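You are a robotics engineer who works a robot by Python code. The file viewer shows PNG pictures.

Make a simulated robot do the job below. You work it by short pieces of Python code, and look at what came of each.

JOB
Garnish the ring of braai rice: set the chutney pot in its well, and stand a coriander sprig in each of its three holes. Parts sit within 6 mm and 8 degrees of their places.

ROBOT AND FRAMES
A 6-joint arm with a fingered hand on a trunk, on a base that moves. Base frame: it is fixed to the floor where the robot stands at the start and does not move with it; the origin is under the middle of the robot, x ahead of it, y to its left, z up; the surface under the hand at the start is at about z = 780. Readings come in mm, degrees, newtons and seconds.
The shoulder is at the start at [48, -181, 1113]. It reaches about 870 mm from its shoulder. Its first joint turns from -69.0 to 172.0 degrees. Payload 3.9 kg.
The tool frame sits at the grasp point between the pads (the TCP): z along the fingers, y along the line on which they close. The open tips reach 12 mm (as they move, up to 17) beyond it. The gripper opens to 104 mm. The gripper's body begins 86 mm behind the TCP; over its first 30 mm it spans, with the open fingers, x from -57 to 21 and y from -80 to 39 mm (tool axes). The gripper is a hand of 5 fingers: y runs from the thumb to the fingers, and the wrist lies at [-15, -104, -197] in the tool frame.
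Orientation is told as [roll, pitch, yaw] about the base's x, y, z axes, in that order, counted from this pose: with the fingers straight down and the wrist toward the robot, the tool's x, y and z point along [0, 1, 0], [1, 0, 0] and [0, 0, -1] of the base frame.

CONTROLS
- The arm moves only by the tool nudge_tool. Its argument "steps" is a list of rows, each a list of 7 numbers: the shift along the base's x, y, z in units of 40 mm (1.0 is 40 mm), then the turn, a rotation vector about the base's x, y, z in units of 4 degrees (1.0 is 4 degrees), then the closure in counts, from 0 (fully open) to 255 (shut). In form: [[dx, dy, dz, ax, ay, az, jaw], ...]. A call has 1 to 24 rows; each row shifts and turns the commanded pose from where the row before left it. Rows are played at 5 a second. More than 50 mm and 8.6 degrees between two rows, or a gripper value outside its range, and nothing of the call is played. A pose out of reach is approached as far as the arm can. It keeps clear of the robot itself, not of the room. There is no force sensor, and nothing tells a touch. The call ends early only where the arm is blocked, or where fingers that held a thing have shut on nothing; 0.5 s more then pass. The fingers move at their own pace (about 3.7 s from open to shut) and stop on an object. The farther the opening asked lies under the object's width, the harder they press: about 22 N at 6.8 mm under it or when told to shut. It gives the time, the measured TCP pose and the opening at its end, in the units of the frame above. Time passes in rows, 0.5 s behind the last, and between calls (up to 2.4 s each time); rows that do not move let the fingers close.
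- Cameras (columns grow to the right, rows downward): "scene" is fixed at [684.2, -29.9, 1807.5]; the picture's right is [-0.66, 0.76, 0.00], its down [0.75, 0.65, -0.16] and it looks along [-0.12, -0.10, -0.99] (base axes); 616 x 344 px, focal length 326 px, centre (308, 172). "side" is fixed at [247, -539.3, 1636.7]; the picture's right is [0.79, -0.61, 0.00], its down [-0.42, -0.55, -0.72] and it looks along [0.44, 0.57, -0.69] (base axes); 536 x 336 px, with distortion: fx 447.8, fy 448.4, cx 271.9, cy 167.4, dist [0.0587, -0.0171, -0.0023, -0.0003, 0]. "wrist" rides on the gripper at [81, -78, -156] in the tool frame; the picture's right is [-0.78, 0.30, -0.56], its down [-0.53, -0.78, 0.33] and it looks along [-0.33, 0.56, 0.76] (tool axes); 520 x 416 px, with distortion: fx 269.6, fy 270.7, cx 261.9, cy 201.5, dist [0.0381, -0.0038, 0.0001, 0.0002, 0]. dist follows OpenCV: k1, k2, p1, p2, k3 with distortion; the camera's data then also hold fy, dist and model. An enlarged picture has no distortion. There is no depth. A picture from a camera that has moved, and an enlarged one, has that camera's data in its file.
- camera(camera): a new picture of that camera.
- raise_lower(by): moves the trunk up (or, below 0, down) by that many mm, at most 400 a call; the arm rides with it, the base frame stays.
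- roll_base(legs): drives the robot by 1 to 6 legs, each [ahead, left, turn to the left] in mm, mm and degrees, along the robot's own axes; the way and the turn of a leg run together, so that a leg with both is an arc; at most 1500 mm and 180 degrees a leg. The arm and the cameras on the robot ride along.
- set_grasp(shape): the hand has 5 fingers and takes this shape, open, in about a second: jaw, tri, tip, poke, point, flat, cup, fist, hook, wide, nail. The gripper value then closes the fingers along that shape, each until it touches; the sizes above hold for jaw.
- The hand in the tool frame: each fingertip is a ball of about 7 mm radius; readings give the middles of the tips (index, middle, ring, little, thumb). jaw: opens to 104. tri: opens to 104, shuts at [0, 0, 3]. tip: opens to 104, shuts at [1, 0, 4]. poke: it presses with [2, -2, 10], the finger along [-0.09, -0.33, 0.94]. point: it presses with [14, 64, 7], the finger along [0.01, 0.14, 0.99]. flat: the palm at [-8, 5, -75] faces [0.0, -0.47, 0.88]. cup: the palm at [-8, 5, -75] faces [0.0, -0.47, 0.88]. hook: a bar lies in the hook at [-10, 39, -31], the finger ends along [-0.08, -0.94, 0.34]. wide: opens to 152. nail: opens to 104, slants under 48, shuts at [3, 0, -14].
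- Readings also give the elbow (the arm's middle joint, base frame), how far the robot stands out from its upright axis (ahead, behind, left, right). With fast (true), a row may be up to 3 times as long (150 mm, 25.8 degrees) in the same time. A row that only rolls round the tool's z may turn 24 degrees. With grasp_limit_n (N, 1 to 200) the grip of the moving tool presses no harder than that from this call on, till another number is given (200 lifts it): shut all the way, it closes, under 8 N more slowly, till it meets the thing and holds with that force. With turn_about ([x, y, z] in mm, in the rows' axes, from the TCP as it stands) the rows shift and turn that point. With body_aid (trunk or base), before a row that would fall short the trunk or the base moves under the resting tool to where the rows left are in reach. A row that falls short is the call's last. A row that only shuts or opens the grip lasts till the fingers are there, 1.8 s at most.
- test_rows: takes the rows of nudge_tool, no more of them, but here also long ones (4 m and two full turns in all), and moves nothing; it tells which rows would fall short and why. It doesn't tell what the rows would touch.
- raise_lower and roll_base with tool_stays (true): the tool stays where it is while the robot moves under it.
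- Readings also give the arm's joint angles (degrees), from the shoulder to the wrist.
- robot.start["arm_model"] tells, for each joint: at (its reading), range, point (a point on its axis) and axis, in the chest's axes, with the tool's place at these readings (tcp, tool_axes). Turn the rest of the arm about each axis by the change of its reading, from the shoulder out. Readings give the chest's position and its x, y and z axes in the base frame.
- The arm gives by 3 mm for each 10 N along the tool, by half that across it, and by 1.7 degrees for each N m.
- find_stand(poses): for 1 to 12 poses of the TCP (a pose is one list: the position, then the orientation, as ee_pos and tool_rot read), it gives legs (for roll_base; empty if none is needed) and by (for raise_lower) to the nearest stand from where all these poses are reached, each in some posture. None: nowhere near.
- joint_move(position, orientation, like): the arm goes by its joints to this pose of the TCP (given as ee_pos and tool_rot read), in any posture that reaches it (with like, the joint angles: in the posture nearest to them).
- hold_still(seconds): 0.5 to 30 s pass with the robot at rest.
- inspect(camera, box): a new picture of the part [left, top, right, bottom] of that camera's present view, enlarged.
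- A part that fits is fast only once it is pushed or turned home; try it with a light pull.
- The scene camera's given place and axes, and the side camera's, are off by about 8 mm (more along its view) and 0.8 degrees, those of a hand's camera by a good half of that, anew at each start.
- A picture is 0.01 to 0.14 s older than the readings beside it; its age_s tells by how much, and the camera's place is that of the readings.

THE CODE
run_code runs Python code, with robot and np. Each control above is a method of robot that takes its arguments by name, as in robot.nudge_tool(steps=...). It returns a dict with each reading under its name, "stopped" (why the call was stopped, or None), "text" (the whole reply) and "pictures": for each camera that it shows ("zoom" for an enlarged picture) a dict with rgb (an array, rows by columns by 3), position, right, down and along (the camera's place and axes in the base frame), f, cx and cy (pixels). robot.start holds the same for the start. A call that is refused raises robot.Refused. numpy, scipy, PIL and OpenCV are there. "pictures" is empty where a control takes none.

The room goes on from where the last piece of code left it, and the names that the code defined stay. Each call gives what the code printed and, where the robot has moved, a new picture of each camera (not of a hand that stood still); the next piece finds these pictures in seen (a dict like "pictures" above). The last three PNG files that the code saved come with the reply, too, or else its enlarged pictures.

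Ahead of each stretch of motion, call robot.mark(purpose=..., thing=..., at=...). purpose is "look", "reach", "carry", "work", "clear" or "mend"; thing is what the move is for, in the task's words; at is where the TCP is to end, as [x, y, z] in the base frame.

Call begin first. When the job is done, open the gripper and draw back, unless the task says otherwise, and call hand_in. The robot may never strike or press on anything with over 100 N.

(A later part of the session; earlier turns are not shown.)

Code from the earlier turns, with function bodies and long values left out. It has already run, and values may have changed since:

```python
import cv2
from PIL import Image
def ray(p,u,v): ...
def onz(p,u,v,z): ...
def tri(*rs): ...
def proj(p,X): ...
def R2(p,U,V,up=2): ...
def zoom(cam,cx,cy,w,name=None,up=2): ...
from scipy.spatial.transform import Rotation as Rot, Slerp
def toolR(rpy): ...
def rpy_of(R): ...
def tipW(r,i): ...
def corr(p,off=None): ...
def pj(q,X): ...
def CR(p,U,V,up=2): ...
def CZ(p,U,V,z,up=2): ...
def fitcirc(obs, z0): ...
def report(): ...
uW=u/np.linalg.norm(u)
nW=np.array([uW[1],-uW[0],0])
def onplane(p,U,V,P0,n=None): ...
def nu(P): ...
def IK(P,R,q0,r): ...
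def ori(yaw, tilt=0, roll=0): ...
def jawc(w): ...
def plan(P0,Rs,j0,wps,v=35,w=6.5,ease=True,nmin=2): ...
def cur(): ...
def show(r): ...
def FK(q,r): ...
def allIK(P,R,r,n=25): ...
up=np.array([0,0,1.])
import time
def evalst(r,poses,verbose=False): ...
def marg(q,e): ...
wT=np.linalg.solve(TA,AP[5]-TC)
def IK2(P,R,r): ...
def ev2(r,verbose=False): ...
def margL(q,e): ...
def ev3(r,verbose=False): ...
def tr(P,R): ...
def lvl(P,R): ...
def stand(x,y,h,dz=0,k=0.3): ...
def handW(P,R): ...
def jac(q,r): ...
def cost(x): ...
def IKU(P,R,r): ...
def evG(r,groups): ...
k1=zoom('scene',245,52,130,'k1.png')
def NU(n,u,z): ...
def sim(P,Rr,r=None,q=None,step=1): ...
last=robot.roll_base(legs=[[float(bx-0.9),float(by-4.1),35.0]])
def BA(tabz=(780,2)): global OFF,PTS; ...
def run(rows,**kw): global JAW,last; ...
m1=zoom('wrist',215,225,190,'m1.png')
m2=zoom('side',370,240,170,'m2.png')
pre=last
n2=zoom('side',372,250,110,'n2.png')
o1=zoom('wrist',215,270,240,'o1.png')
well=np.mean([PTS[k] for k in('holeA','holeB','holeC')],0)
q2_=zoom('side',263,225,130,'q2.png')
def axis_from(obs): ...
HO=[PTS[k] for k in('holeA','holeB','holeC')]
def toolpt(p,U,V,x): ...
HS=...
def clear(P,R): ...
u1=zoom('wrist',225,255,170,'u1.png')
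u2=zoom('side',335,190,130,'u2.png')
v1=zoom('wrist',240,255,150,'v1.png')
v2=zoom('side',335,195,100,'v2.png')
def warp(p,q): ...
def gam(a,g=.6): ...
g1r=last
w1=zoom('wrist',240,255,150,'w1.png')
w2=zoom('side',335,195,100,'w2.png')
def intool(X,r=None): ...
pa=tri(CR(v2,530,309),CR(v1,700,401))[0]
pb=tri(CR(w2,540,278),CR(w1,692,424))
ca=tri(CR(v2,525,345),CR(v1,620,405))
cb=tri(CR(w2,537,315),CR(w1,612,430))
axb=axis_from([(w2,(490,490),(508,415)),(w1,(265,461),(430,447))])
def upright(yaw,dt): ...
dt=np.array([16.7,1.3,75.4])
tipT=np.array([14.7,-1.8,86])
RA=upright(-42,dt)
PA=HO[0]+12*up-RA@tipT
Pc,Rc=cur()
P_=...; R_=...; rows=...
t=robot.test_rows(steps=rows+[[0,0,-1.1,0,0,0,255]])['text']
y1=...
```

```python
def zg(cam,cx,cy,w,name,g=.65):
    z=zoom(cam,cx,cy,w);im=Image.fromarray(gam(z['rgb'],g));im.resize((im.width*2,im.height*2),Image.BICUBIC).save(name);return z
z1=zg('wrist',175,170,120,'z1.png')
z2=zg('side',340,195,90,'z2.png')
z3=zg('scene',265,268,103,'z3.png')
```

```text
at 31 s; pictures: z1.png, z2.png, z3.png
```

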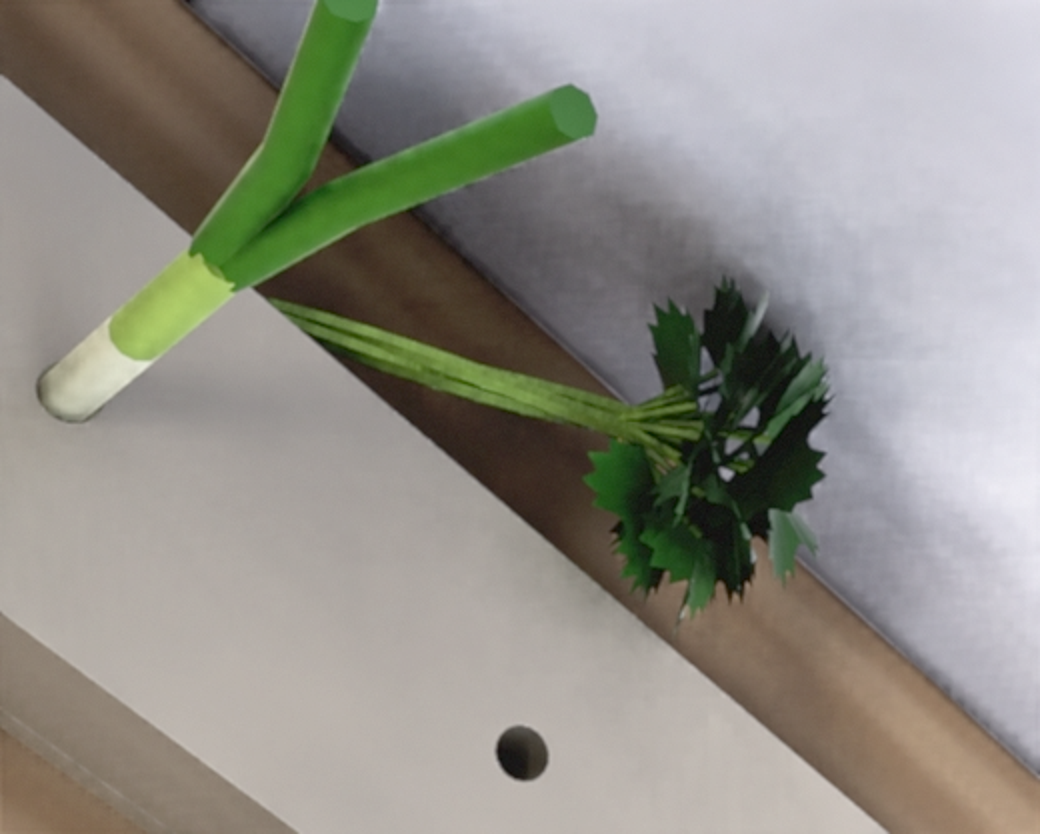

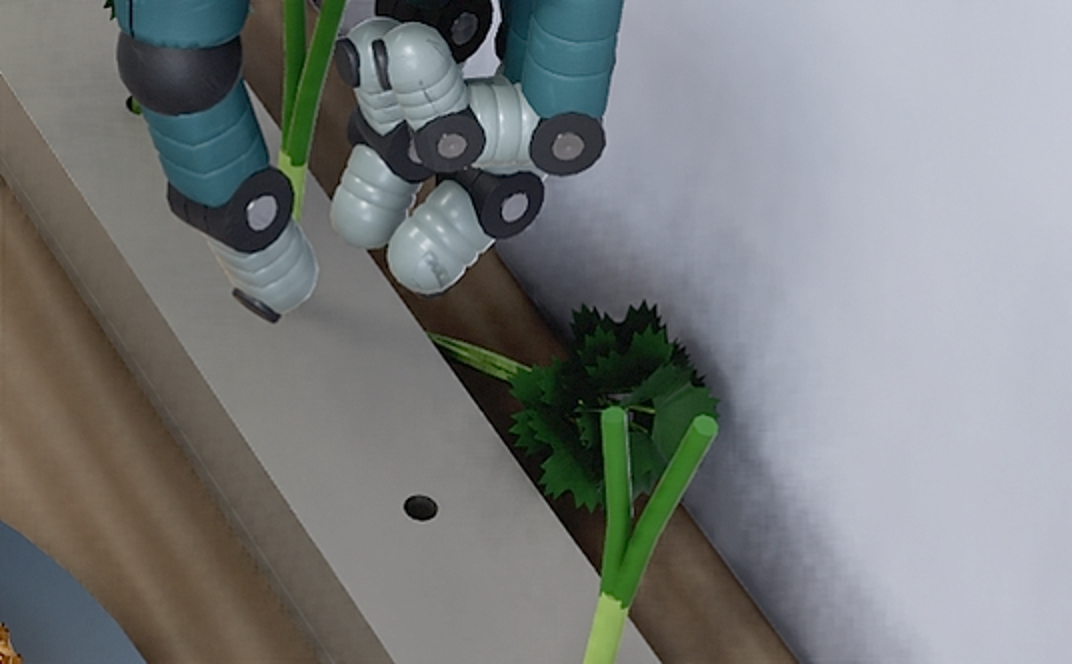

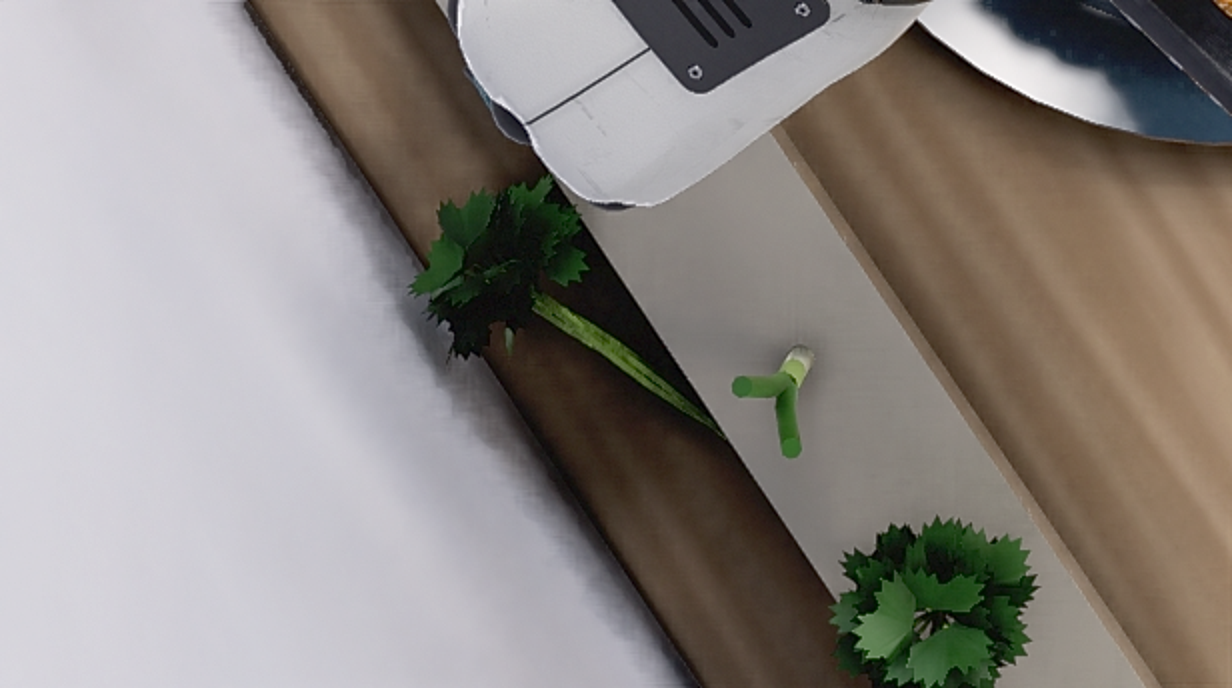

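```python
def line_from(obs):
    Ns=[];ds=[]
    for p,a,b in obs:
        o,d1=CR(p,*a);_,d2=CR(p,*b);n=np.cross(d1,d2);n/=np.linalg.norm(n);Ns.append(n);ds.append(n@o)
    Ns=np.array(Ns);d=np.linalg.svd(Ns)[2][-1];print('sv',np.linalg.svd(Ns)[1].round(2).tolist())
    o,dr=CR(obs[0][0],*obs[0][1]);X=tri(*[CR(p,*a) for p,a,b in obs])[0]
    X=np.linalg.lstsq(np.vstack([Ns,d]),np.r_[ds,d@X],rcond=None)[0]
    return X,d
def online(L,p,U,V):
    o,d=CR(p,U,V);X,e=L;t=np.linalg.lstsq(np.stack([e,-d],1),o-X,rcond=None)[0][0];return X+t*e
cF=tri(CR(z1,715,445),CR(z2,615,410),CR(z3,497,262));print(cF,nu(cF[0]))
LF=line_from([(z1,(610,418),(330,332)),(z2,(520,376),(440,342)),(z3,(540,305),(705,421))]);print(nu(LF[1]))
for a in [(z1,610,418),(z1,300,320),(z1,715,445),(z1,828,480),(z3,540,305),(z3,722,435),(z3,497,262),(z3,440,235)]: print(a[1:],nu(online(LF,*a)))
print([nu(CZ(*a,780)) for a in [(z1,400,205),(z1,900,645),(z2,700,540),(z3,600,535),(z3,590,540)]],nu(PTS['brk']),nu(PTS['rackc2']))
```

```text
(array([851.8, -78. , 817.5]), [1.9, 0.4, 1.5]) [845.6 129.  817.5]
sv [1.68, 0.42, 0.02]
[ 0.3 -0.9  0.3]
(610, 418) [844.  141.1 808.9]
(300, 320) [832.4 176.7 795.6]
(715, 445) [848.1 128.6 813.6]
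(828, 480) [852.8 114.5 818.9]
(540, 305) [843.5 142.7 808.4]
(722, 435) [826.4 195.1 788.7]
(497, 262) [848.  128.9 813.5]
(440, 235) [852.7 114.7 818.8]
[array([866.2, 175.7, 780. ]), array([868.5,  77.1, 780. ]), array([864.7, 116.3, 780. ]), array([867. , 198.2, 780. ]), array([869.8, 197.8, 780. ])] [ 869.8 -425.1 1064.2] [823.3  35.9 810.4]
at 31 s; pictures: none, as the robot has not moved
```

```python
def tray(p,U,V,pos,rpy):
    R=toolR(rpy);o,d=CR(p,U,V);return R.T@(o-np.array(pos)),R.T@d
PQ=([625.7,-39.1,856.4],[0.1,-0.4,-45.2]);PN=([774.4,-231.3,837.8],[0,0,-69]);PZ=(last['ee_pos'],last['tool_rot']);PV=([809.2,-71.1,867.6],[-8.2,.1,-.2]);PU=([805.3,-72.8,902.8],[-8.3,.4,.4]);PM=(pre['ee_pos'],pre['tool_rot']);PK=([507.4,-374.7,1058.3],[32,-2.5,-51.2]);PO=([626.1,-39.6,906.3],[-.2,-.1,-45.2])
print('littlePIP',tri(tray(q2_,537,365,*PQ),tray(n2,515,418,*PN),tray(v2,728,258,*PV)))
print('littleDIP',tri(tray(q2_,480,313,*PQ),tray(n2,463,331,*PN),tray(v2,637,252,*PV)))
def atx(a,x): o,d=a;return o+d*(x-o[0])/d[0]
for nm,a,x in [('lPIP56',tray(u2,716,224,*PU),-50),('lDIP56',tray(u2,643,233,*PU),-46),('lPIP83',tray(m2,578,365,*PM),-50),('lDIP83',tray(m2,531,317,*PM),-46),('rPIP83',tray(m2,621,368,*PM),-37),('thIP56',tray(u2,453,309,*PU),-9),('thIP83',tray(m2,440,237,*PM),-9),('thIP15',tray(z2,262,211,*PZ),-9),('mDIP15',tray(z2,514,206,*PZ),-17),('mPIP15',tray(z2,464,27,*PZ),-19),('mDIP83',tray(m2,730,413,*PM),-17),('mPIP83',tray(m2,758,365,*PM),-19),
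 ('iDIP83',tray(m1,811,158,*PM),16),('iPIP83',tray(m1,911,84,*PM),17),('iDIP46',tray(o1,713,81,*PO),16),('iDIP15',tray(y1,791,33,*PZ),15),('thIP46',tray(o1,615,563,*PO),9),('thIP56',tray(u1,597,729,*PU),9),
 ('rPIP',tray(k1,505,419,*PK),-20),('rDIP',tray(k1,615,437,*PK),-19),('iPIP',tray(k1,413,496,*PK),17),('iDIP',tray(k1,394,578,*PK),16),('iMCP',tray(k1,462,325,*PK),10),('thIP',tray(k1,827,566,*PK),9),('thMCP',tray(k1,778,435,*PK),5),('thCMC',tray(k1,712,285,*PK),10)]: print(nm,atx(a,x))
# overlay of the sphere model on pictures
def overlay(p,pos,rpy,H,name):
    q=corr(p);W=H[:,:3]@toolR(rpy).T+np.array(pos);im=cv2.resize(gam(p['rgb'],.75),None,fx=2,fy=2,interpolation=cv2.INTER_CUBIC)
    for X,r in zip(W,H[:,3]):
        c=pj(q,X)*2;cv2.circle(im,tuple(int(a) for a in c),int(2*q['f']*r/((X-q['position'])@q['along'])),(255,0,0),1)
    Image.fromarray(im).save(name)
overlay(k1,*PK,HS,'ov1.png');overlay(m2,*PM,HS,'ov2.png');overlay(u2,*PU,HS,'ov3.png')
```

```text
littlePIP (array([-50.5,   7.5, -46.2]), [1.0, 1.3, 1.7])
littleDIP (array([-40.1,  -9.4, -51.3]), [0.8, 1.5, 2.2])
lPIP56 [-50.   16.6 -42.5]
lDIP56 [-46.   -7.2 -49.8]
lPIP83 [-50.   13.  -41.6]
lDIP83 [-46.   -5.6 -48.5]
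rPIP83 [-37.   23.7 -32.9]
thIP56 [ -9.  -41.2 -19.9]
thIP83 [ -9.  -49.2 -20.3]
thIP15 [ -9.  -21.8 -18.4]
mDIP15 [-17.   27.3  -5.8]
mPIP15 [-19.   14.8 -50.9]
mDIP83 [-17.   57.2 -10.2]
mPIP83 [-19.   60.4 -40.5]
iDIP83 [ 16.   49.3 -14. ]
iPIP83 [ 17.   48.2 -37.7]
iDIP46 [ 16.   33.5 -14.2]
iDIP15 [15.  24.  -6.9]
thIP46 [  9.  -43.5 -25. ]
thIP56 [  9.  -44.6 -22.4]
rPIP [-20.   28.5 -38.3]
rDIP [-19.    1.1 -35.7]
iPIP [ 17.   45.  -37.8]
iDIP [ 16.   52.9 -14. ]
iMCP [ 10.   29.4 -79.4]
thIP [  9.  -54.2 -20.1]
thMCP [  5. -43. -53.]
thCMC [ 10.  -29.9 -93.1]
at 31 s; pictures: ov1.png, ov2.png, ov3.png
```

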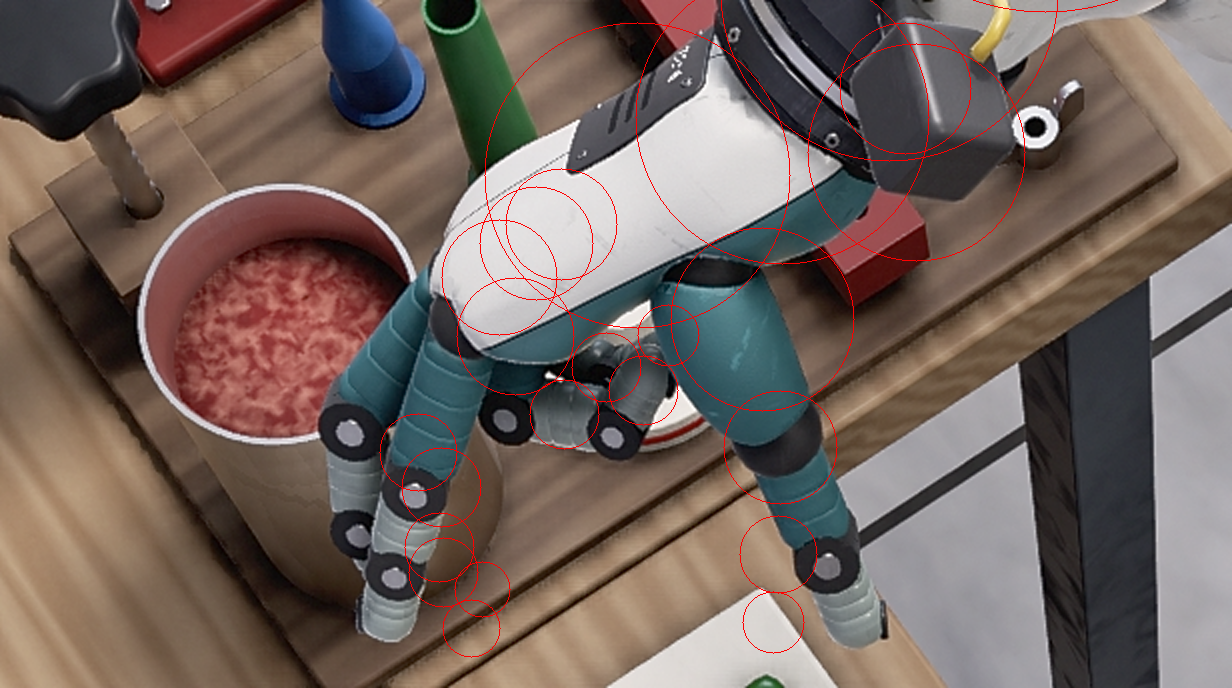

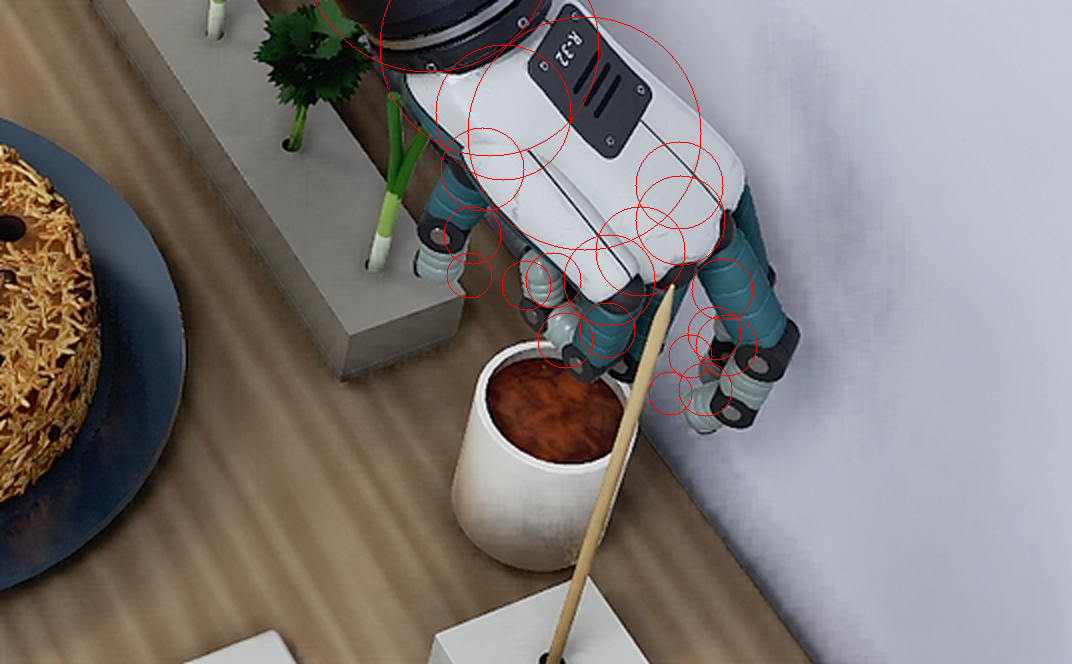

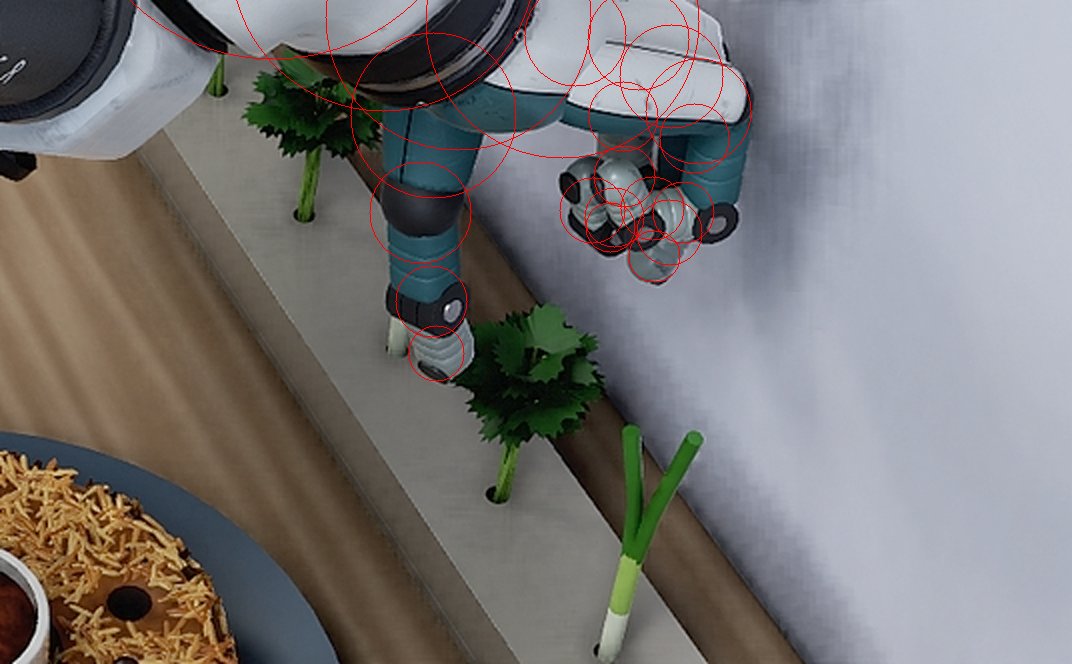

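```python
def hand(w):
    I=lambda v:np.interp(w,[0,15,46,83,102],v)
    ch={'idx':[(8.7,w/2+6.5,3.7,7.3),(8.4,I([18,24,35,49,53]),I([-5,-7,-13,-14,-14]),8.5),(8,I([29,33,40,48,45]),I([-28,-30,-35,-38,-38]),10),(7,24,-80,13)],
    'mid':[(-9,w/2+7,4,7.5),(-9.5,I([22,28,42,57,63]),I([-4,-6,-7,-10,-14]),8.5),(-10,I([36,41,52,60,60]),I([-29,-31,-36,-40,-43]),10),(-12,27,-84,13)],
    'th':[(0,-w/2-8.5,2.8,8),(0,I([-17,-24,-39,-50,-54]),-19.5,10.5),(0,I([-30,-33,-40,-43,-43]),-53,13),(2,-33,-85,20)],
    'ring':[(-25,-6,-56,7.5),(-27,0,-37,8.5),(-29,26,-36,10),(-30,22,-82,12)],
    'lit':[(-37,-7,-63,7),(-39,-7,-49,8),(-43,14,-43,9),(-46,16,-80,12),(-42,-40,-112,15)],
    'palm':[(-17,-8,-103,30),(-15,-45,-122,34),(-15,-70,-152,40),(-15,-104,-197,50)],
    'cam':[(84,-83,-163,22),(45,-78,-158,14)]}
    S=[];L=[]
    for k,c in ch.items():
        c=np.array(c,float)
        for i in range(len(c)):
            S.append(c[i]);L.append(k+str(i))
            if i+1<len(c): S.append((c[i]+c[i+1])/2);L.append(k+str(i)+'h')
    return np.array(S),L
BN=np.stack([nW,uW,up],1)   # nu -> base
ON=[]
for b,tA,tB in (('onion1','on1tipA','on1tipB'),('onion2','on2tipA','on2tipB')):
    b=nu(PTS[b]);f=b+[0,0,45]
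    for t in np.linspace(0,1,8): ON+=[b+(f-b)*t,f+(nu(PTS[tA])-f)*t,f+(nu(PTS[tB])-f)*t]
ON=np.array(ON);wellN=nu(well)
def cl(Pn,Rn,w,extra={},names=False):
    S,L=hand(w);N=S[:,:3]@Rn.T+Pn;r=S[:,3]
    def box(lo,hi):
        d=np.maximum(np.array(lo)-N,N-np.array(hi));return np.linalg.norm(np.maximum(d,0),axis=1)+np.minimum(d.max(1),0)-r
    def cyl(rad,top):
        d=np.stack([np.linalg.norm(N[:,:2]-wellN[:2],axis=1)-rad,N[:,2]-top],1);return np.linalg.norm(np.maximum(d,0),axis=1)+np.minimum(d.max(1),0)-r
    def pts(P,rr): return np.linalg.norm(N[:,None]-np.atleast_2d(P)[None],axis=2).min(1)-r-rr
    D=dict(wall=869-N[:,0]-r,rack=box([773,36,700],[823.5,346,810.5]),table=box([474,-900,740],[900,900,780]),on1=pts(ON[:24],3),on2=pts(ON[24:],3),ring=cyl(86,835),pot=cyl(28,858),plate=cyl(118,800),shL=box([658,268,1157],[900,900,1400]),brk=box([780,312,1058],[900,330,1160]),sk1=box([760,-117,800],[769,-108,1016]))
    for k,(P,rr) in extra.items(): D[k]=pts(P,rr)
    if names: return {k:(round(float(v.min()),1),L[v.argmin()]) for k,v in D.items() if v.min()<30}
    return {k:v.min() for k,v in D.items()}
cN=np.array([847.5,129,814]);aN=np.array([.3,-.895,.33]);aN/=np.linalg.norm(aN)
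stemN=np.array([cN-aN*t for t in np.arange(16,80,4)])
def ell(X,c,a,ra=24,rb=18):
    d=X-c;h=d@a;rad=d-np.outer(h,a);k=np.sqrt((rad**2).sum(1)/ra**2+h**2/rb**2);g=(rad/ra**2+np.outer(h,a)/rb**2)/k[:,None];gn=np.linalg.norm(g,axis=1)
    return (k-1)/gn,g/gn[:,None]
def contacts(Pn,Rn,c,a):
    out=[];ws=np.arange(70,5,-.5)
    for x,s,o,z in ((8.7,1,6.5,3.7),(-9,1,7,4),(0,-1,8.5,2.8)):
        T=np.stack([0*ws+x,s*(ws/2+o),0*ws+z],1)@Rn.T+Pn;d,g=ell(T,c,a,31,25);i=np.argmax(d<0)
        out.append((ws[i] if d[i]<0 else 0,Rn.T@g[i]*s))
    return out
def mk(x):
    Rn=BN.T@ori(x[0],x[1],x[2]);return cN-Rn@np.array([x[3],x[5],x[4]]),Rn
def score(x,w=54):
    Pn,Rn=mk(x);m=1e9
    for ww,back in ((w,0),(36,0),(w,20)):
        c=cl(Pn-back*Rn[:,2],Rn,ww,{'stem':(stemN,3)});c['stem']+=4;c['on1']-=3;c['on2']-=3;m=min(m,min(c.values()))
    C=contacts(Pn,Rn,cN,aN);nf=(C[0][1]+C[1][1]);nf/=np.linalg.norm(nf)
    ang=np.degrees(np.arccos([nf[1],C[2][1][1]]))
    return -(min(m,7)-.25*max(0,ang.max()-10)-.15*abs(C[0][0]-C[1][0])-.1*abs(C[2][0]-(C[0][0]+C[1][0])/2))
from scipy.optimize import differential_evolution
s=differential_evolution(score,[(55,110),(-50,-10),(-30,30),(-6,6),(4,16),(-5,5)],seed=1,maxiter=40,popsize=12,tol=1e-3,polish=False);xg=s.x
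Pn,Rn=mk(xg);print(xg,s.fun,Pn);print(Rn.T.round(2).tolist());print(cl(Pn,Rn,54,{'stem':(stemN,3)},True));print(cl(Pn,Rn,36,{'stem':(stemN,3)},True));print([(w,n.round(2).tolist()) for w,n in contacts(Pn,Rn,cN,aN)])
print('wrist',Pn+Rn@wT,allIK(BN@Pn,BN@Rn,last,40))
```

```text
[ 89.9 -28.5   3.7   1.4   7.3  -0.6] -0.9801974217730003 [845.1 129.5 821. ]
[[-0.85, -0.21, -0.48], [-0.21, 0.98, -0.06], [0.48, 0.05, -0.88]]
{'wall': (1.7, 'lit2'), 'rack': (1.7, 'idx0'), 'table': (24.4, 'idx0'), 'on1': (4.7, 'palm1'), 'on2': (12.2, 'mid2h'), 'stem': (0.1, 'idx0')}
{'wall': (1.7, 'lit2'), 'rack': (2.6, 'idx0h'), 'table': (24.9, 'idx0'), 'on1': (4.7, 'palm1'), 'on2': (14.8, 'mid2h'), 'stem': (-1.6, 'idx0')}
[(np.float64(34.0), [0.27, 0.96, -0.03]), (np.float64(34.0), [-0.22, 0.98, -0.03]), (np.float64(33.5), [0.11, 0.98, 0.18])]
wrist [ 785.6   20.5 1007. ] [array([  84.3,   38.9,    0. ,    9.9,   46.8,  -67.7, -110. ]), array([  71.4,   40. ,    0. ,   30.1,   51.8,  -73.1, -100.7])]
at 31 s; pictures: none, as the robot has not moved
```

```python
PgF,RgF=BN@Pn,BN@Rn
b0=nu([*last['robot x, y, heading'][:2],0]);print(b0)
def STD(n,u,h,dz): xy=n*nW+u*uW;return stand(xy[0],xy[1],h,dz)
for a in [(-17,48,35,-100),(-17,48,35,-180),(50,48,35,-100),(50,48,28,-100),(-17,48,28,-100),(-17,48,42,-100),(60,48,35,0),(60,48,28,0)]:
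    r=STD(*a);print(a,[(q.round().astype(int).tolist(),round(np.linalg.det(jac(q,r)),2)) for q in allIK(PgF,RgF,r,40)])
dtF=Rn.T@-aN;cT=Rn.T@(cN-Pn);print(dtF.round(2).tolist(),cT)
def sup(az,dt=dtF):
    z=BN@np.array([np.cos(np.radians(az)),np.sin(np.radians(az)),0]);y=-up;R=np.stack([np.cross(y,z),y,z],1)
    d=R@dt/np.linalg.norm(dt);ax=np.cross(d,-up);return Rot.from_rotvec(ax/np.linalg.norm(ax)*np.arcsin(np.linalg.norm(ax))).as_matrix()@R
for a in [(-17,48,35,-100),(-17,48,28,-100)]:
  r=STD(*a)
  for i in (0,1,2):
    for az in (0,30,60,90):
        R=sup(az);P=HO[i]+75*up-R@cT;print(a,i,az,[q.round().astype(int).tolist() for q in allIK(P,R,r,25)])
```

```text
[-16.9  47.7   0. ]
(-17, 48, 35, -100) [([67, 48, 0, 58, 58, -87, -83], np.float64(-0.75)), ([71, 52, 0, 33, -118, 81, 74], np.float64(0.76)), ([-48, 136, 0, 39, -159, -54, -117], np.float64(0.63)), ([-46, 124, 0, 50, 20, 47, 49], np.float64(-0.58))]
(-17, 48, 35, -180) [([76, 51, 0, 64, 59, -97, -78], np.float64(-0.73)), ([-28, 121, 0, 51, 1, 53, 62], np.float64(-0.67)), ([80, 56, 0, 40, -121, 90, 81], np.float64(0.83))]
(50, 48, 35, -100) [([43, 60, 0, 87, 74, -79, -64], np.float64(-0.6)), ([-25, 113, 0, 72, -11, 35, 65], np.float64(-0.49)), ([47, 61, 0, 62, -102, 78, 92], np.float64(0.82))]
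(50, 48, 28, -100) [([-36, 128, 0, 74, 16, 33, 50], np.float64(-0.56)), ([57, 41, 0, 82, 58, -91, -70], np.float64(-0.94)), ([-37, 143, 0, 66, -159, -38, -119], np.float64(0.73)), ([59, 47, 0, 59, -115, 84, 90], np.float64(1.16))]
(-17, 48, 28, -100) [([76, 35, 0, 50, 48, -88, -88], np.float64(-0.81)), ([81, 42, 0, 26, -128, 80, 71], np.float64(0.72)), ([-55, 136, 0, 46, 31, 50, 47], np.float64(-0.62)), ([-58, 147, 0, 29, -150, -58, -116], np.float64(0.64))]
(-17, 48, 42, -100) [([53, 63, 0, 64, 74, -81, -79], np.float64(-0.53)), ([60, 64, 0, 36, -105, 79, 76], np.float64(0.6)), ([-35, 111, 0, 50, 3, 48, 55], np.float64(-0.48))]
(60, 48, 35, 0) [([-50, 122, 0, 74, 35, 26, 29], np.float64(-0.35)), ([-52, 135, 0, 60, -149, -35, -131], np.float64(0.61)), ([40, 53, 0, 54, -104, 68, 84], np.float64(0.93)), ([36, 50, 0, 79, 66, -72, -72], np.float64(-0.79))]
(60, 48, 28, 0) [([-57, 136, 0, 72, 51, 30, 22], np.float64(-0.48)), ([48, 35, 0, 72, 54, -80, -79], np.float64(-1.05)), ([-60, 147, 0, 52, -140, -40, -132], np.float64(0.82)), ([51, 42, 0, 49, -116, 73, 81], np.float64(1.14))]
[0.23, 0.96, 0.19] [ 1.4 -0.6  7.3]
(-17, 48, 35, -100) 0 0 []
(-17, 48, 35, -100) 0 30 []
(-17, 48, 35, -100) 0 60 []
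(-17, 48, 35, -100) 0 90 []
(-17, 48, 35, -100) 1 0 [[9, 94, 0, 136, 48, -81, -73], [33, 47, 0, 133, 25, -115, -110], [34, 77, 0, 118, -129, 94, 75], [6, 120, 0, 116, -110, 56, 99]]
(-17, 48, 35, -100) 1 30 []
(-17, 48, 35, -100) 1 60 []
(-17, 48, 35, -100) 1 90 []
(-17, 48, 35, -100) 2 0 []
(-17, 48, 35, -100) 2 30 []
(-17, 48, 35, -100) 2 60 []
(-17, 48, 35, -100) 2 90 []
(-17, 48, 28, -100) 0 0 [[36, 75, 0, 134, -126, 102, 82], [8, 133, 0, 132, -110, 51, 115]]
(-17, 48, 28, -100) 0 30 []
(-17, 48, 28, -100) 0 60 []
(-17, 48, 28, -100) 0 90 []
(-17, 48, 28, -100) 1 0 [[-7, 130, 0, 133, 50, -51, -49], [47, 50, 0, 117, -147, 109, 57]]
(-17, 48, 28, -100) 1 30 []
(-17, 48, 28, -100) 1 60 []
(-17, 48, 28, -100) 1 90 [[46, 64, 0, 70, -82, 101, -48], [-10, 107, 0, 78, -22, 66, -71], [41, 71, 0, 95, 109, -92, 154]]
(-17, 48, 28, -100) 2 0 []
(-17, 48, 28, -100) 2 30 [[3, 133, 0, 126, -103, 27, 84], [38, 65, 0, 127, -119, 90, 51]]
(-17, 48, 28, -100) 2 60 []
(-17, 48, 28, -100) 2 90 [[11, 109, 0, 114, 140, -51, 147], [31, 72, 0, 94, -72, 84, -33], [6, 97, 0, 97, -45, 61, -48], [20, 95, 0, 116, 125, -61, 158]]
at 31 s; pictures: none, as the robot has not moved
```

```python
_hand0=hand
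def hand(w):
    S,L=_hand0(w);keep=[i for i,l in enumerate(L) if not l.startswith('palm')]
    S=list(S[keep]);L=[L[i] for i in keep]
    for y,z,r,xs in ((8,-92,19,(-36,-17,2)),(-15,-105,21,(-35,-17,1)),(-40,-120,23,(-32,-16,0))):
        for x in xs: S.append([x,y,z,r]);L.append('palm')
    for c in ((-15,-62,-142,37),(-15,-80,-165,42),(-15,-104,-197,52)): S.append(c);L.append('wrist')
    return np.array(S,float),L
_h1=hand;_hc={}
def hand(w):
    if w not in _hc: _hc[w]=_h1(w)
    return _hc[w]
overlay(k1,*PK,hand(102)[0],'ov1.png');overlay(m2,*PM,hand(83)[0],'ov2.png');overlay(u2,*PU,hand(56)[0],'ov3.png')
def score(x,w=52):
    Pn,Rn=mk(x);m=1e9
    for ww,back in ((w,0),(34,0),(w,20)):
        c=cl(Pn-back*Rn[:,2],Rn,ww,{'stem':(stemN,3)});c['stem']+=5;c['on1']-=3;c['on2']-=3;m=min(m,min(c.values()))
    C=contacts(Pn,Rn,cN,aN);nf=(C[0][1]+C[1][1]);nf/=np.linalg.norm(nf)
    ang=np.degrees(np.arccos([nf[1],C[2][1][1]]))
    return -(min(m,7)-.15*max(0,ang.max()-12)-.1*abs(C[0][0]-C[1][0])-.1*abs(C[2][0]-(C[0][0]+C[1][0])/2))
for seed in (1,2):
    s=differential_evolution(score,[(65,100),(-45,-20),(-20,20),(-5,5),(4,14),(-4,4)],seed=seed,maxiter=70,popsize=12,tol=1e-3,polish=False);xg=s.x
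    Pn,Rn=mk(xg);print(xg,s.fun,Pn);print(Rn.T.round(2).tolist());print(cl(Pn,Rn,52,{'stem':(stemN,3)},True));print(cl(Pn,Rn,34,{'stem':(stemN,3)},True));print([(w,n.round(2).tolist()) for w,n in contacts(Pn,Rn,cN,aN)])
```

```text
[ 65.1 -32.1  -6.8  -1.9   9.3  -0.2] -3.6616487445559036 [841.  129.3 820.8]
[[-0.83, 0.16, -0.53], [0.13, 0.99, 0.1], [0.54, 0.01, -0.84]]
{'wall': (4.8, 'lit2'), 'rack': (6.6, 'th0h'), 'table': (27.0, 'th0'), 'on1': (7.8, 'palm'), 'on2': (13.1, 'idx2h'), 'stem': (3.7, 'idx0')}
{'wall': (4.8, 'lit2'), 'rack': (7.8, 'th0h'), 'table': (27.9, 'th0'), 'on1': (7.8, 'palm'), 'on2': (15.2, 'idx2h'), 'stem': (-0.2, 'idx0')}
[(np.float64(32.0), [0.47, 0.88, -0.1]), (np.float64(39.0), [-0.06, 0.99, -0.12]), (np.float64(35.5), [0.12, 0.97, 0.22])]
[ 65.2 -32.3  -6.6  -1.7   9.2  -0.2] -3.5945264911284536 [841.2 129.3 820.8]
[[-0.83, 0.16, -0.53], [0.13, 0.99, 0.1], [0.54, 0.01, -0.84]]
{'wall': (4.7, 'lit2'), 'rack': (6.8, 'th0h'), 'table': (27.1, 'th0'), 'on1': (7.8, 'palm'), 'on2': (13.1, 'idx2h'), 'stem': (3.7, 'idx0')}
{'wall': (4.7, 'lit2'), 'rack': (8.0, 'th0h'), 'table': (28.0, 'th0'), 'on1': (7.8, 'palm'), 'on2': (15.2, 'idx2h'), 'stem': (-0.3, 'idx0')}
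[(np.float64(32.0), [0.47, 0.88, -0.1]), (np.float64(39.0), [-0.06, 0.99, -0.12]), (np.float64(35.5), [0.13, 0.97, 0.21])]
at 31 s; pictures: ov1.png, ov2.png, ov3.png
```

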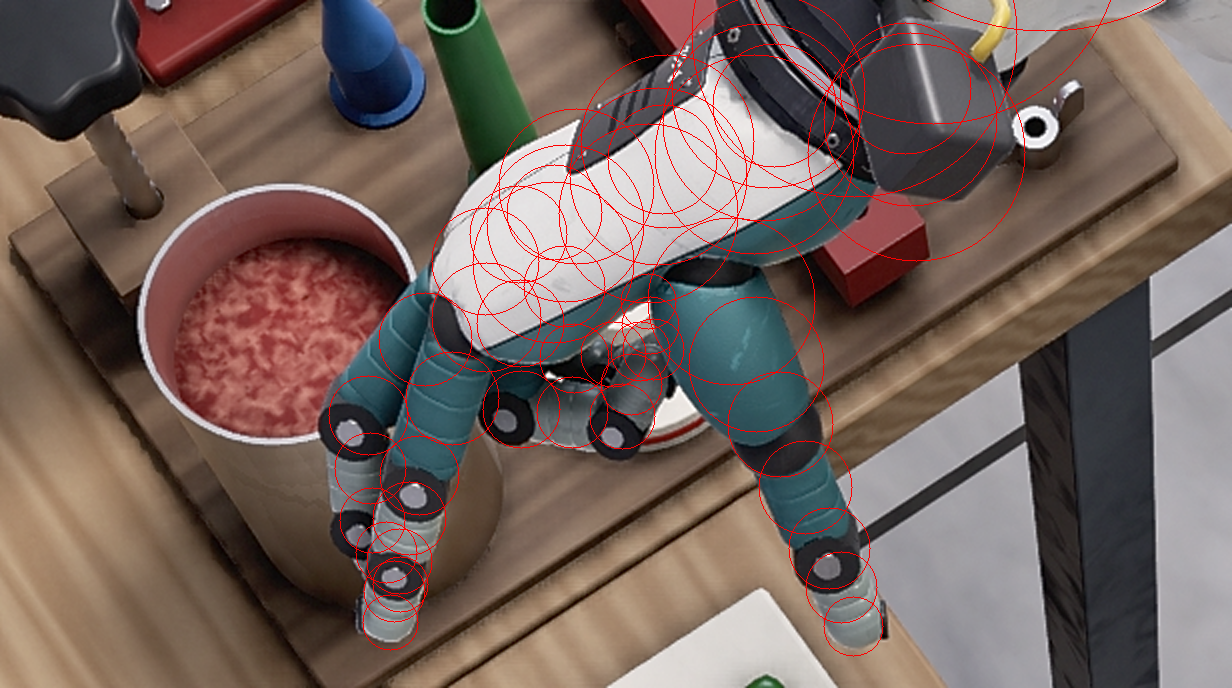

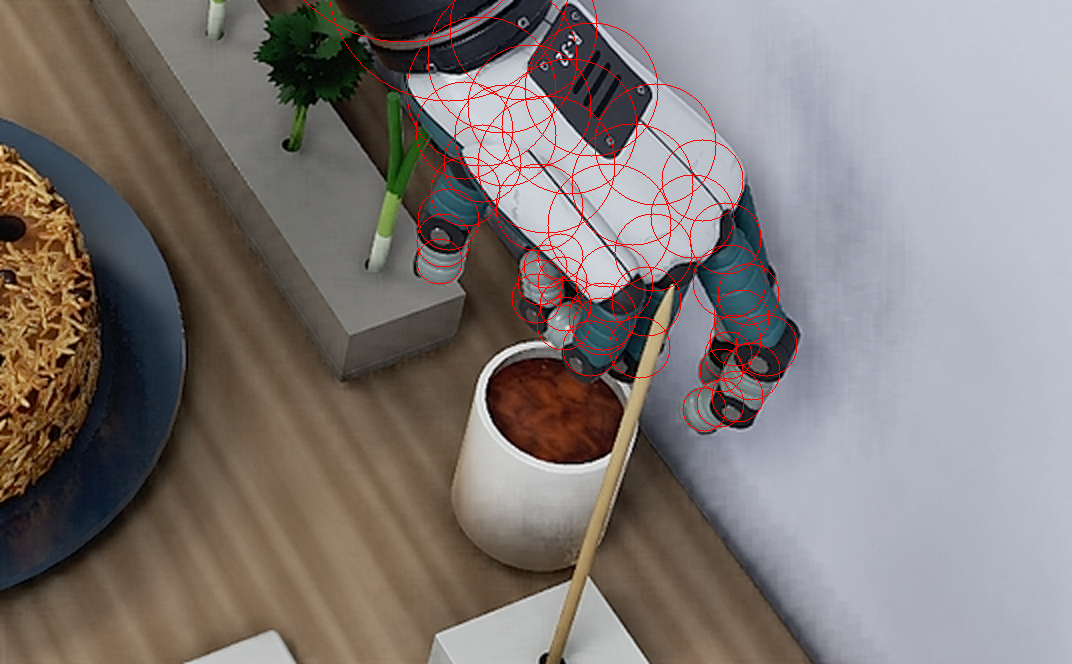

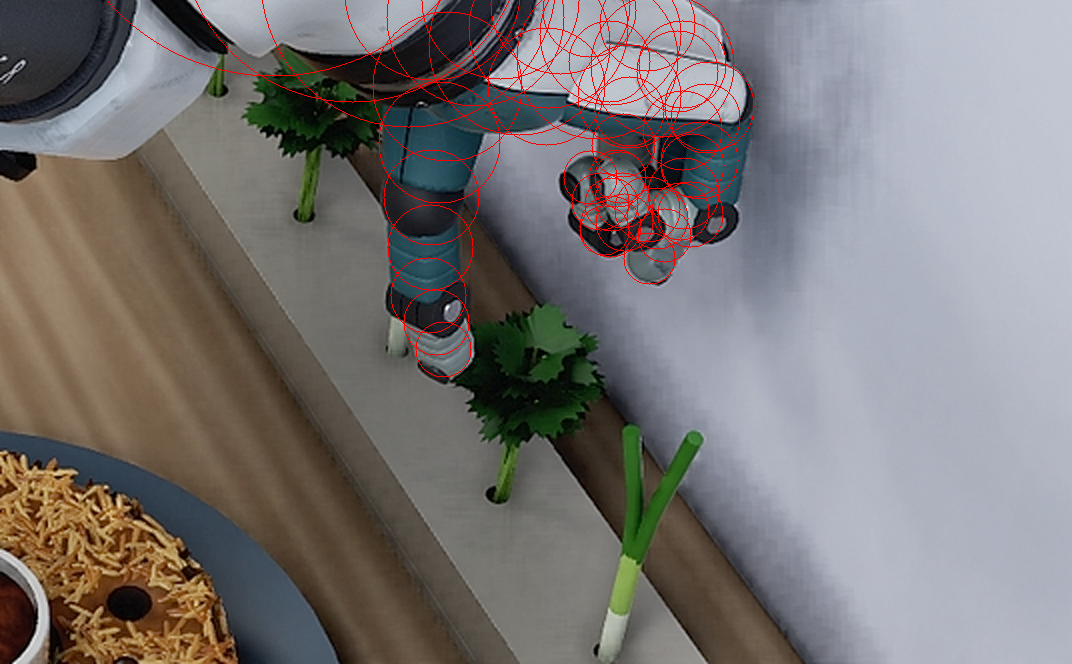

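```python
for x in ([82,-31,2,0,9,0],[84,-30,4,0,8.5,0],[80,-31,5,0,9,0],[80,-31,0,-1,8,0]):
    Pn,Rn=mk(x);print(x,Pn,round(np.degrees(np.arccos(-aN@Rn[:,1]))),cl(Pn,Rn,50,{'stem':(stemN,3)},True),cl(Pn,Rn,34,{'stem':(stemN,3)},True)['stem']);print('   ',[(float(w),n.round(2).tolist()) for w,n in contacts(Pn,Rn,cN,aN)])
xg=[82,-31,2,0,9,0];Pn,Rn=mk(xg);PgF,RgF=BN@Pn,BN@Rn
def IKF(P,R,r,seeds):
    best=(-999,None)
    for q0 in seeds:
        q,e=IK(P,R,q0,r)
        m=min(147-q[1],144-q[3],q[0]+66,115-abs(q[5]),164-abs(q[4]),172-abs(q[6]),(-np.linalg.det(jac(q,r))-.08)*100,q[5]-10) if e<.5 else -e-10
        if m>best[0]: best=(round(float(m),1),q.round().astype(int).tolist())
    return best
cT=np.array([0,0,9.]);dtF=np.array([.1,.98,.15])
res=[];t0=time.time()
for dz in (0,-100):
  for n_ in (-17,30,70):
    for u_ in (0,48):
      for h in (20,25,30,35):
        r=STD(n_,u_,h,dz);g=IKF(PgF,RgF,r,[[-40,125,0,70,15,35,45]])
        if g[0]<3: continue
        o=[]
        for i in range(3):
            o.append(max((*IKF(HO[i]+70*up-sup(az,dtF)@cT,sup(az,dtF),r,[[-10,110,0,85,-30,60,-60],[0,125,0,115,-80,40,40]]),az) for az in (30,45,60,75,90)))
        print(n_,u_,h,dz,g,o)
print(time.time()-t0)
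```

```text
[82, -31, 2, 0, 9, 0] [842.9 128.8 821.7] 22 {'wall': (3.8, 'lit2'), 'rack': (4.0, 'idx0h'), 'table': (25.8, 'idx0'), 'on1': (6.4, 'th3'), 'on2': (12.3, 'mid2h'), 'stem': (0.1, 'idx0')} (-1.4, 'idx0')
    [(33.5, [0.35, 0.93, -0.09]), (36.5, [-0.15, 0.98, -0.1]), (32.5, [0.12, 0.97, 0.21])]
[84, -30, 4, 0, 8.5, 0] [843.2 129.  821.3] 20 {'wall': (3.0, 'lit2'), 'rack': (2.9, 'idx0h'), 'table': (24.6, 'idx0'), 'on1': (8.4, 'th3'), 'on2': (11.8, 'mid2h'), 'stem': (-1.0, 'idx0')} (-2.2, 'idx0')
    [(33.5, [0.34, 0.94, -0.08]), (36.5, [-0.15, 0.98, -0.08]), (32.5, [0.11, 0.97, 0.2])]
[80, -31, 5, 0, 9, 0] [842.8 129.5 821.7] 23 {'wall': (3.0, 'lit2'), 'rack': (4.2, 'idx0h'), 'table': (24.4, 'idx0'), 'on1': (12.6, 'th3'), 'on2': (8.6, 'mid3'), 'stem': (-1.6, 'idx0')} (-3.0, 'idx0')
    [(33.0, [0.36, 0.93, -0.11]), (36.5, [-0.14, 0.98, -0.12]), (32.5, [0.13, 0.97, 0.19])]
[80, -31, 0, -1, 8, 0] [842.5 128.7 820.3] 24 {'wall': (3.7, 'lit2'), 'rack': (3.9, 'idx0h'), 'table': (25.4, 'idx0'), 'on1': (4.9, 'wrist'), 'on2': (13.7, 'mid2h'), 'stem': (-0.3, 'idx0')} (-2.0, 'idx0')
    [(33.0, [0.38, 0.92, -0.06]), (37.5, [-0.11, 0.99, -0.06]), (33.0, [0.1, 0.98, 0.19])]
30 0 30 0 (5.3, [-61, 142, 0, 69, 69, 25, 17]) [(-15.6, [-3, 99, 0, 138, -138, 57, 85], 30), (28.0, [-28, 107, 0, 91, -13, 38, -87], 90), (14.3, [-25, 106, 0, 108, -28, 24, -70], 90)]
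30 0 35 0 (9.9, [-56, 133, 0, 73, 65, 21, 15]) [(-30.4, [-16, 124, 0, 142, -149, 54, 120], 30), (1.8, [-20, 130, 0, 122, -142, 33, 114], 30), (-20.2, [-9, 102, 0, 123, -117, 29, 45], 60)]
30 48 25 0 (3.5, [-62, 143, 0, 67, 66, 28, 18]) [(-16.1, [-14, 123, 0, 140, -149, 44, 111], 30), (30.9, [-32, 110, 0, 90, -7, 41, -95], 90), (17.6, [-25, 107, 0, 108, -24, 28, -77], 90)]
30 48 30 0 (8.5, [-58, 135, 0, 72, 63, 25, 16]) [(-41.8, [-17, 125, 0, 143, -151, 53, 120], 30), (4.0, [-11, 88, 0, 86, -43, 53, -71], 90), (-20.9, [2, 84, 0, 130, -127, 54, 51], 45)]
30 48 35 0 (11.4, [-52, 124, 0, 74, 53, 21, 18]) [(-66.1, [-18, 123, 0, 144, -150, 60, 122], 30), (-38.4, [-9, 106, 0, 122, -134, 47, 84], 30), (-26.7, [5, 80, 0, 137, -138, 73, 72], 30)]
70 0 30 0 (5.1, [-53, 142, 0, 85, 89, 18, -6]) [(-15.2, [0, 90, 0, 144, -138, 68, 81], 30), (15.0, [-18, 96, 0, 97, -37, 40, -69], 90), (8.3, [-20, 101, 0, 113, -48, 25, -52], 90)]
70 0 35 0 (3.1, [-48, 132, 0, 88, 89, 13, -11]) [(-33.5, [-8, 110, 0, 144, -140, 60, 103], 30), (1.6, [-22, 139, 0, 131, -151, 39, 133], 30), (-13.9, [-15, 126, 0, 136, -153, 26, 102], 60)]
70 48 25 0 (4.2, [-54, 143, 0, 84, 82, 21, -1]) [(-19.9, [-7, 107, 0, 144, -141, 54, 93], 30), (23.5, [-22, 100, 0, 96, -28, 40, -79], 90), (9.5, [-19, 99, 0, 113, -46, 30, -58], 90)]
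70 48 30 0 (6.3, [-49, 133, 0, 87, 79, 16, -4]) [(-44.7, [-10, 114, 0, 144, -142, 56, 104], 30), (-15.0, [-3, 97, 0, 128, -133, 52, 75], 30), (-21.3, [3, 82, 0, 138, -132, 59, 58], 45)]
-17 0 30 -100 (10.5, [-49, 137, 0, 58, 34, 34, 48]) [(-35.0, [20, 102, 0, 132, -114, 64, 68], 30), (41.1, [-9, 106, 0, 83, -25, 55, -73], 90), (22.5, [1, 101, 0, 101, -44, 47, -51], 90)]
-17 0 35 -100 (19.7, [-43, 127, 0, 60, 24, 32, 52]) [(-65.0, [21, 103, 0, 133, -115, 71, 75], 30), (-20.5, [17, 85, 0, 77, -56, 73, -57], 90), (3.3, [0, 143, 0, 128, -117, 31, 104], 30)]
-17 48 25 -100 (7.9, [-50, 139, 0, 57, 37, 37, 45]) [(-43.3, [20, 100, 0, 131, -111, 63, 62], 30), (36.6, [-14, 110, 0, 82, -17, 56, -81], 90), (28.3, [-2, 103, 0, 101, -37, 48, -59], 90)]
-17 48 30 -100 (16.9, [-45, 130, 0, 60, 28, 35, 48]) [(-73.7, [21, 102, 0, 132, -113, 70, 69], 30), (4.9, [11, 89, 0, 78, -49, 71, -63], 90), (1.5, [3, 136, 0, 130, -115, 33, 94], 30)]
-17 48 35 -100 (24.2, [-39, 121, 0, 61, 15, 34, 53]) [(-103.0, [22, 103, 0, 135, -115, 77, 77], 30), (-43.2, [18, 85, 0, 68, -55, 81, -64], 90), (-24.4, [19, 102, 0, 131, -115, 65, 73], 30)]
30 0 25 -100 (4.7, [-42, 142, 0, 75, 43, 24, 39]) [(-4.2, [9, 134, 0, 140, -118, 36, 95], 30), (35.6, [-11, 111, 0, 95, -21, 47, -73], 90), (24.1, [-6, 112, 0, 112, -31, 34, -57], 90)]
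30 0 30 -100 (11.9, [-38, 132, 0, 76, 28, 22, 47]) [(-30.6, [20, 108, 0, 141, -115, 64, 80], 30), (6.2, [2, 128, 0, 122, -110, 34, 79], 30), (-12.8, [18, 93, 0, 126, -97, 51, 27], 60)]
30 0 35 -100 (12.9, [-32, 121, 0, 75, 6, 23, 61]) [(-56.1, [21, 110, 0, 144, -116, 70, 88], 30), (-26.4, [19, 99, 0, 124, -114, 63, 64], 30), (-16.5, [19, 102, 0, 134, -111, 57, 61], 45)]
30 48 25 -100 (12.4, [-39, 135, 0, 76, 32, 25, 42]) [(-42.6, [21, 107, 0, 141, -113, 62, 75], 30), (22.7, [3, 97, 0, 91, -41, 60, -63], 90), (-4.4, [5, 135, 0, 133, -111, 21, 77], 45)]
30 48 30 -100 (14.6, [-33, 124, 0, 76, 13, 25, 54]) [(-68.1, [21, 110, 0, 144, -115, 68, 84], 30), (-32.1, [19, 99, 0, 123, -112, 62, 59], 30), (-17.1, [5, 147, 0, 139, -122, 30, 112], 30)]
30 48 35 -100 (17.8, [-25, 112, 0, 73, -10, 28, 69]) [(-93.5, [24, 108, 0, 144, -113, 77, 86], 30), (-65.3, [21, 99, 0, 124, -114, 69, 65], 30), (-17.1, [20, 108, 0, 141, -116, 65, 83], 30)]
70 0 25 -100 (4.6, [-35, 140, 0, 90, 51, 15, 29]) [(-23.4, [13, 137, 0, 144, -114, 35, 97], 30), (27.2, [-1, 103, 0, 101, -38, 48, -58], 90), (17.4, [-1, 108, 0, 118, -45, 35, -43], 90)]
70 0 30 -100 (4.7, [-30, 127, 0, 87, 16, 15, 55]) [(-33.4, [24, 108, 0, 144, -110, 65, 80], 30), (1.4, [3, 136, 0, 130, -115, 33, 94], 30), (-12.6, [19, 96, 0, 134, -101, 51, 37], 60)]
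70 0 35 -100 (9.9, [-23, 116, 0, 82, -17, 20, 79]) [(-55.9, [27, 106, 0, 144, -108, 74, 82], 30), (-25.0, [19, 103, 0, 132, -115, 65, 73], 30), (-5.6, [15, 119, 0, 142, -113, 45, 79], 45)]
70 48 20 -100 (4.6, [-36, 142, 0, 89, 51, 19, 27]) [(-20.4, [22, 107, 0, 144, -110, 58, 72], 30), (34.7, [-5, 106, 0, 101, -31, 49, -67], 90), (18.7, [-1, 106, 0, 118, -43, 39, -49], 90)]
70 48 25 -100 (6.9, [-31, 130, 0, 88, 24, 17, 45]) [(-43.8, [25, 106, 0, 144, -109, 65, 75], 30), (0.2, [8, 123, 0, 130, -112, 38, 78], 30), (-18.9, [8, 141, 0, 140, -118, 20, 90], 45)]
70 48 30 -100 (10.3, [-25, 118, 0, 84, -7, 20, 68]) [(-68.4, [28, 105, 0, 144, -107, 74, 77], 30), (-33.4, [20, 102, 0, 132, -114, 64, 69], 30), (-20.8, [20, 107, 0, 143, -111, 54, 67], 45)]
70 48 35 -100 (18.9, [-13, 105, 0, 80, -39, 29, 89]) [(-92.5, [32, 103, 0, 144, -105, 83, 80], 30), (-63.3, [21, 103, 0, 134, -115, 71, 75], 30), (-25.0, [17, 125, 0, 144, -112, 52, 95], 30)]
15.005145788192749
at 31 s; pictures: none, as the robot has not moved
```

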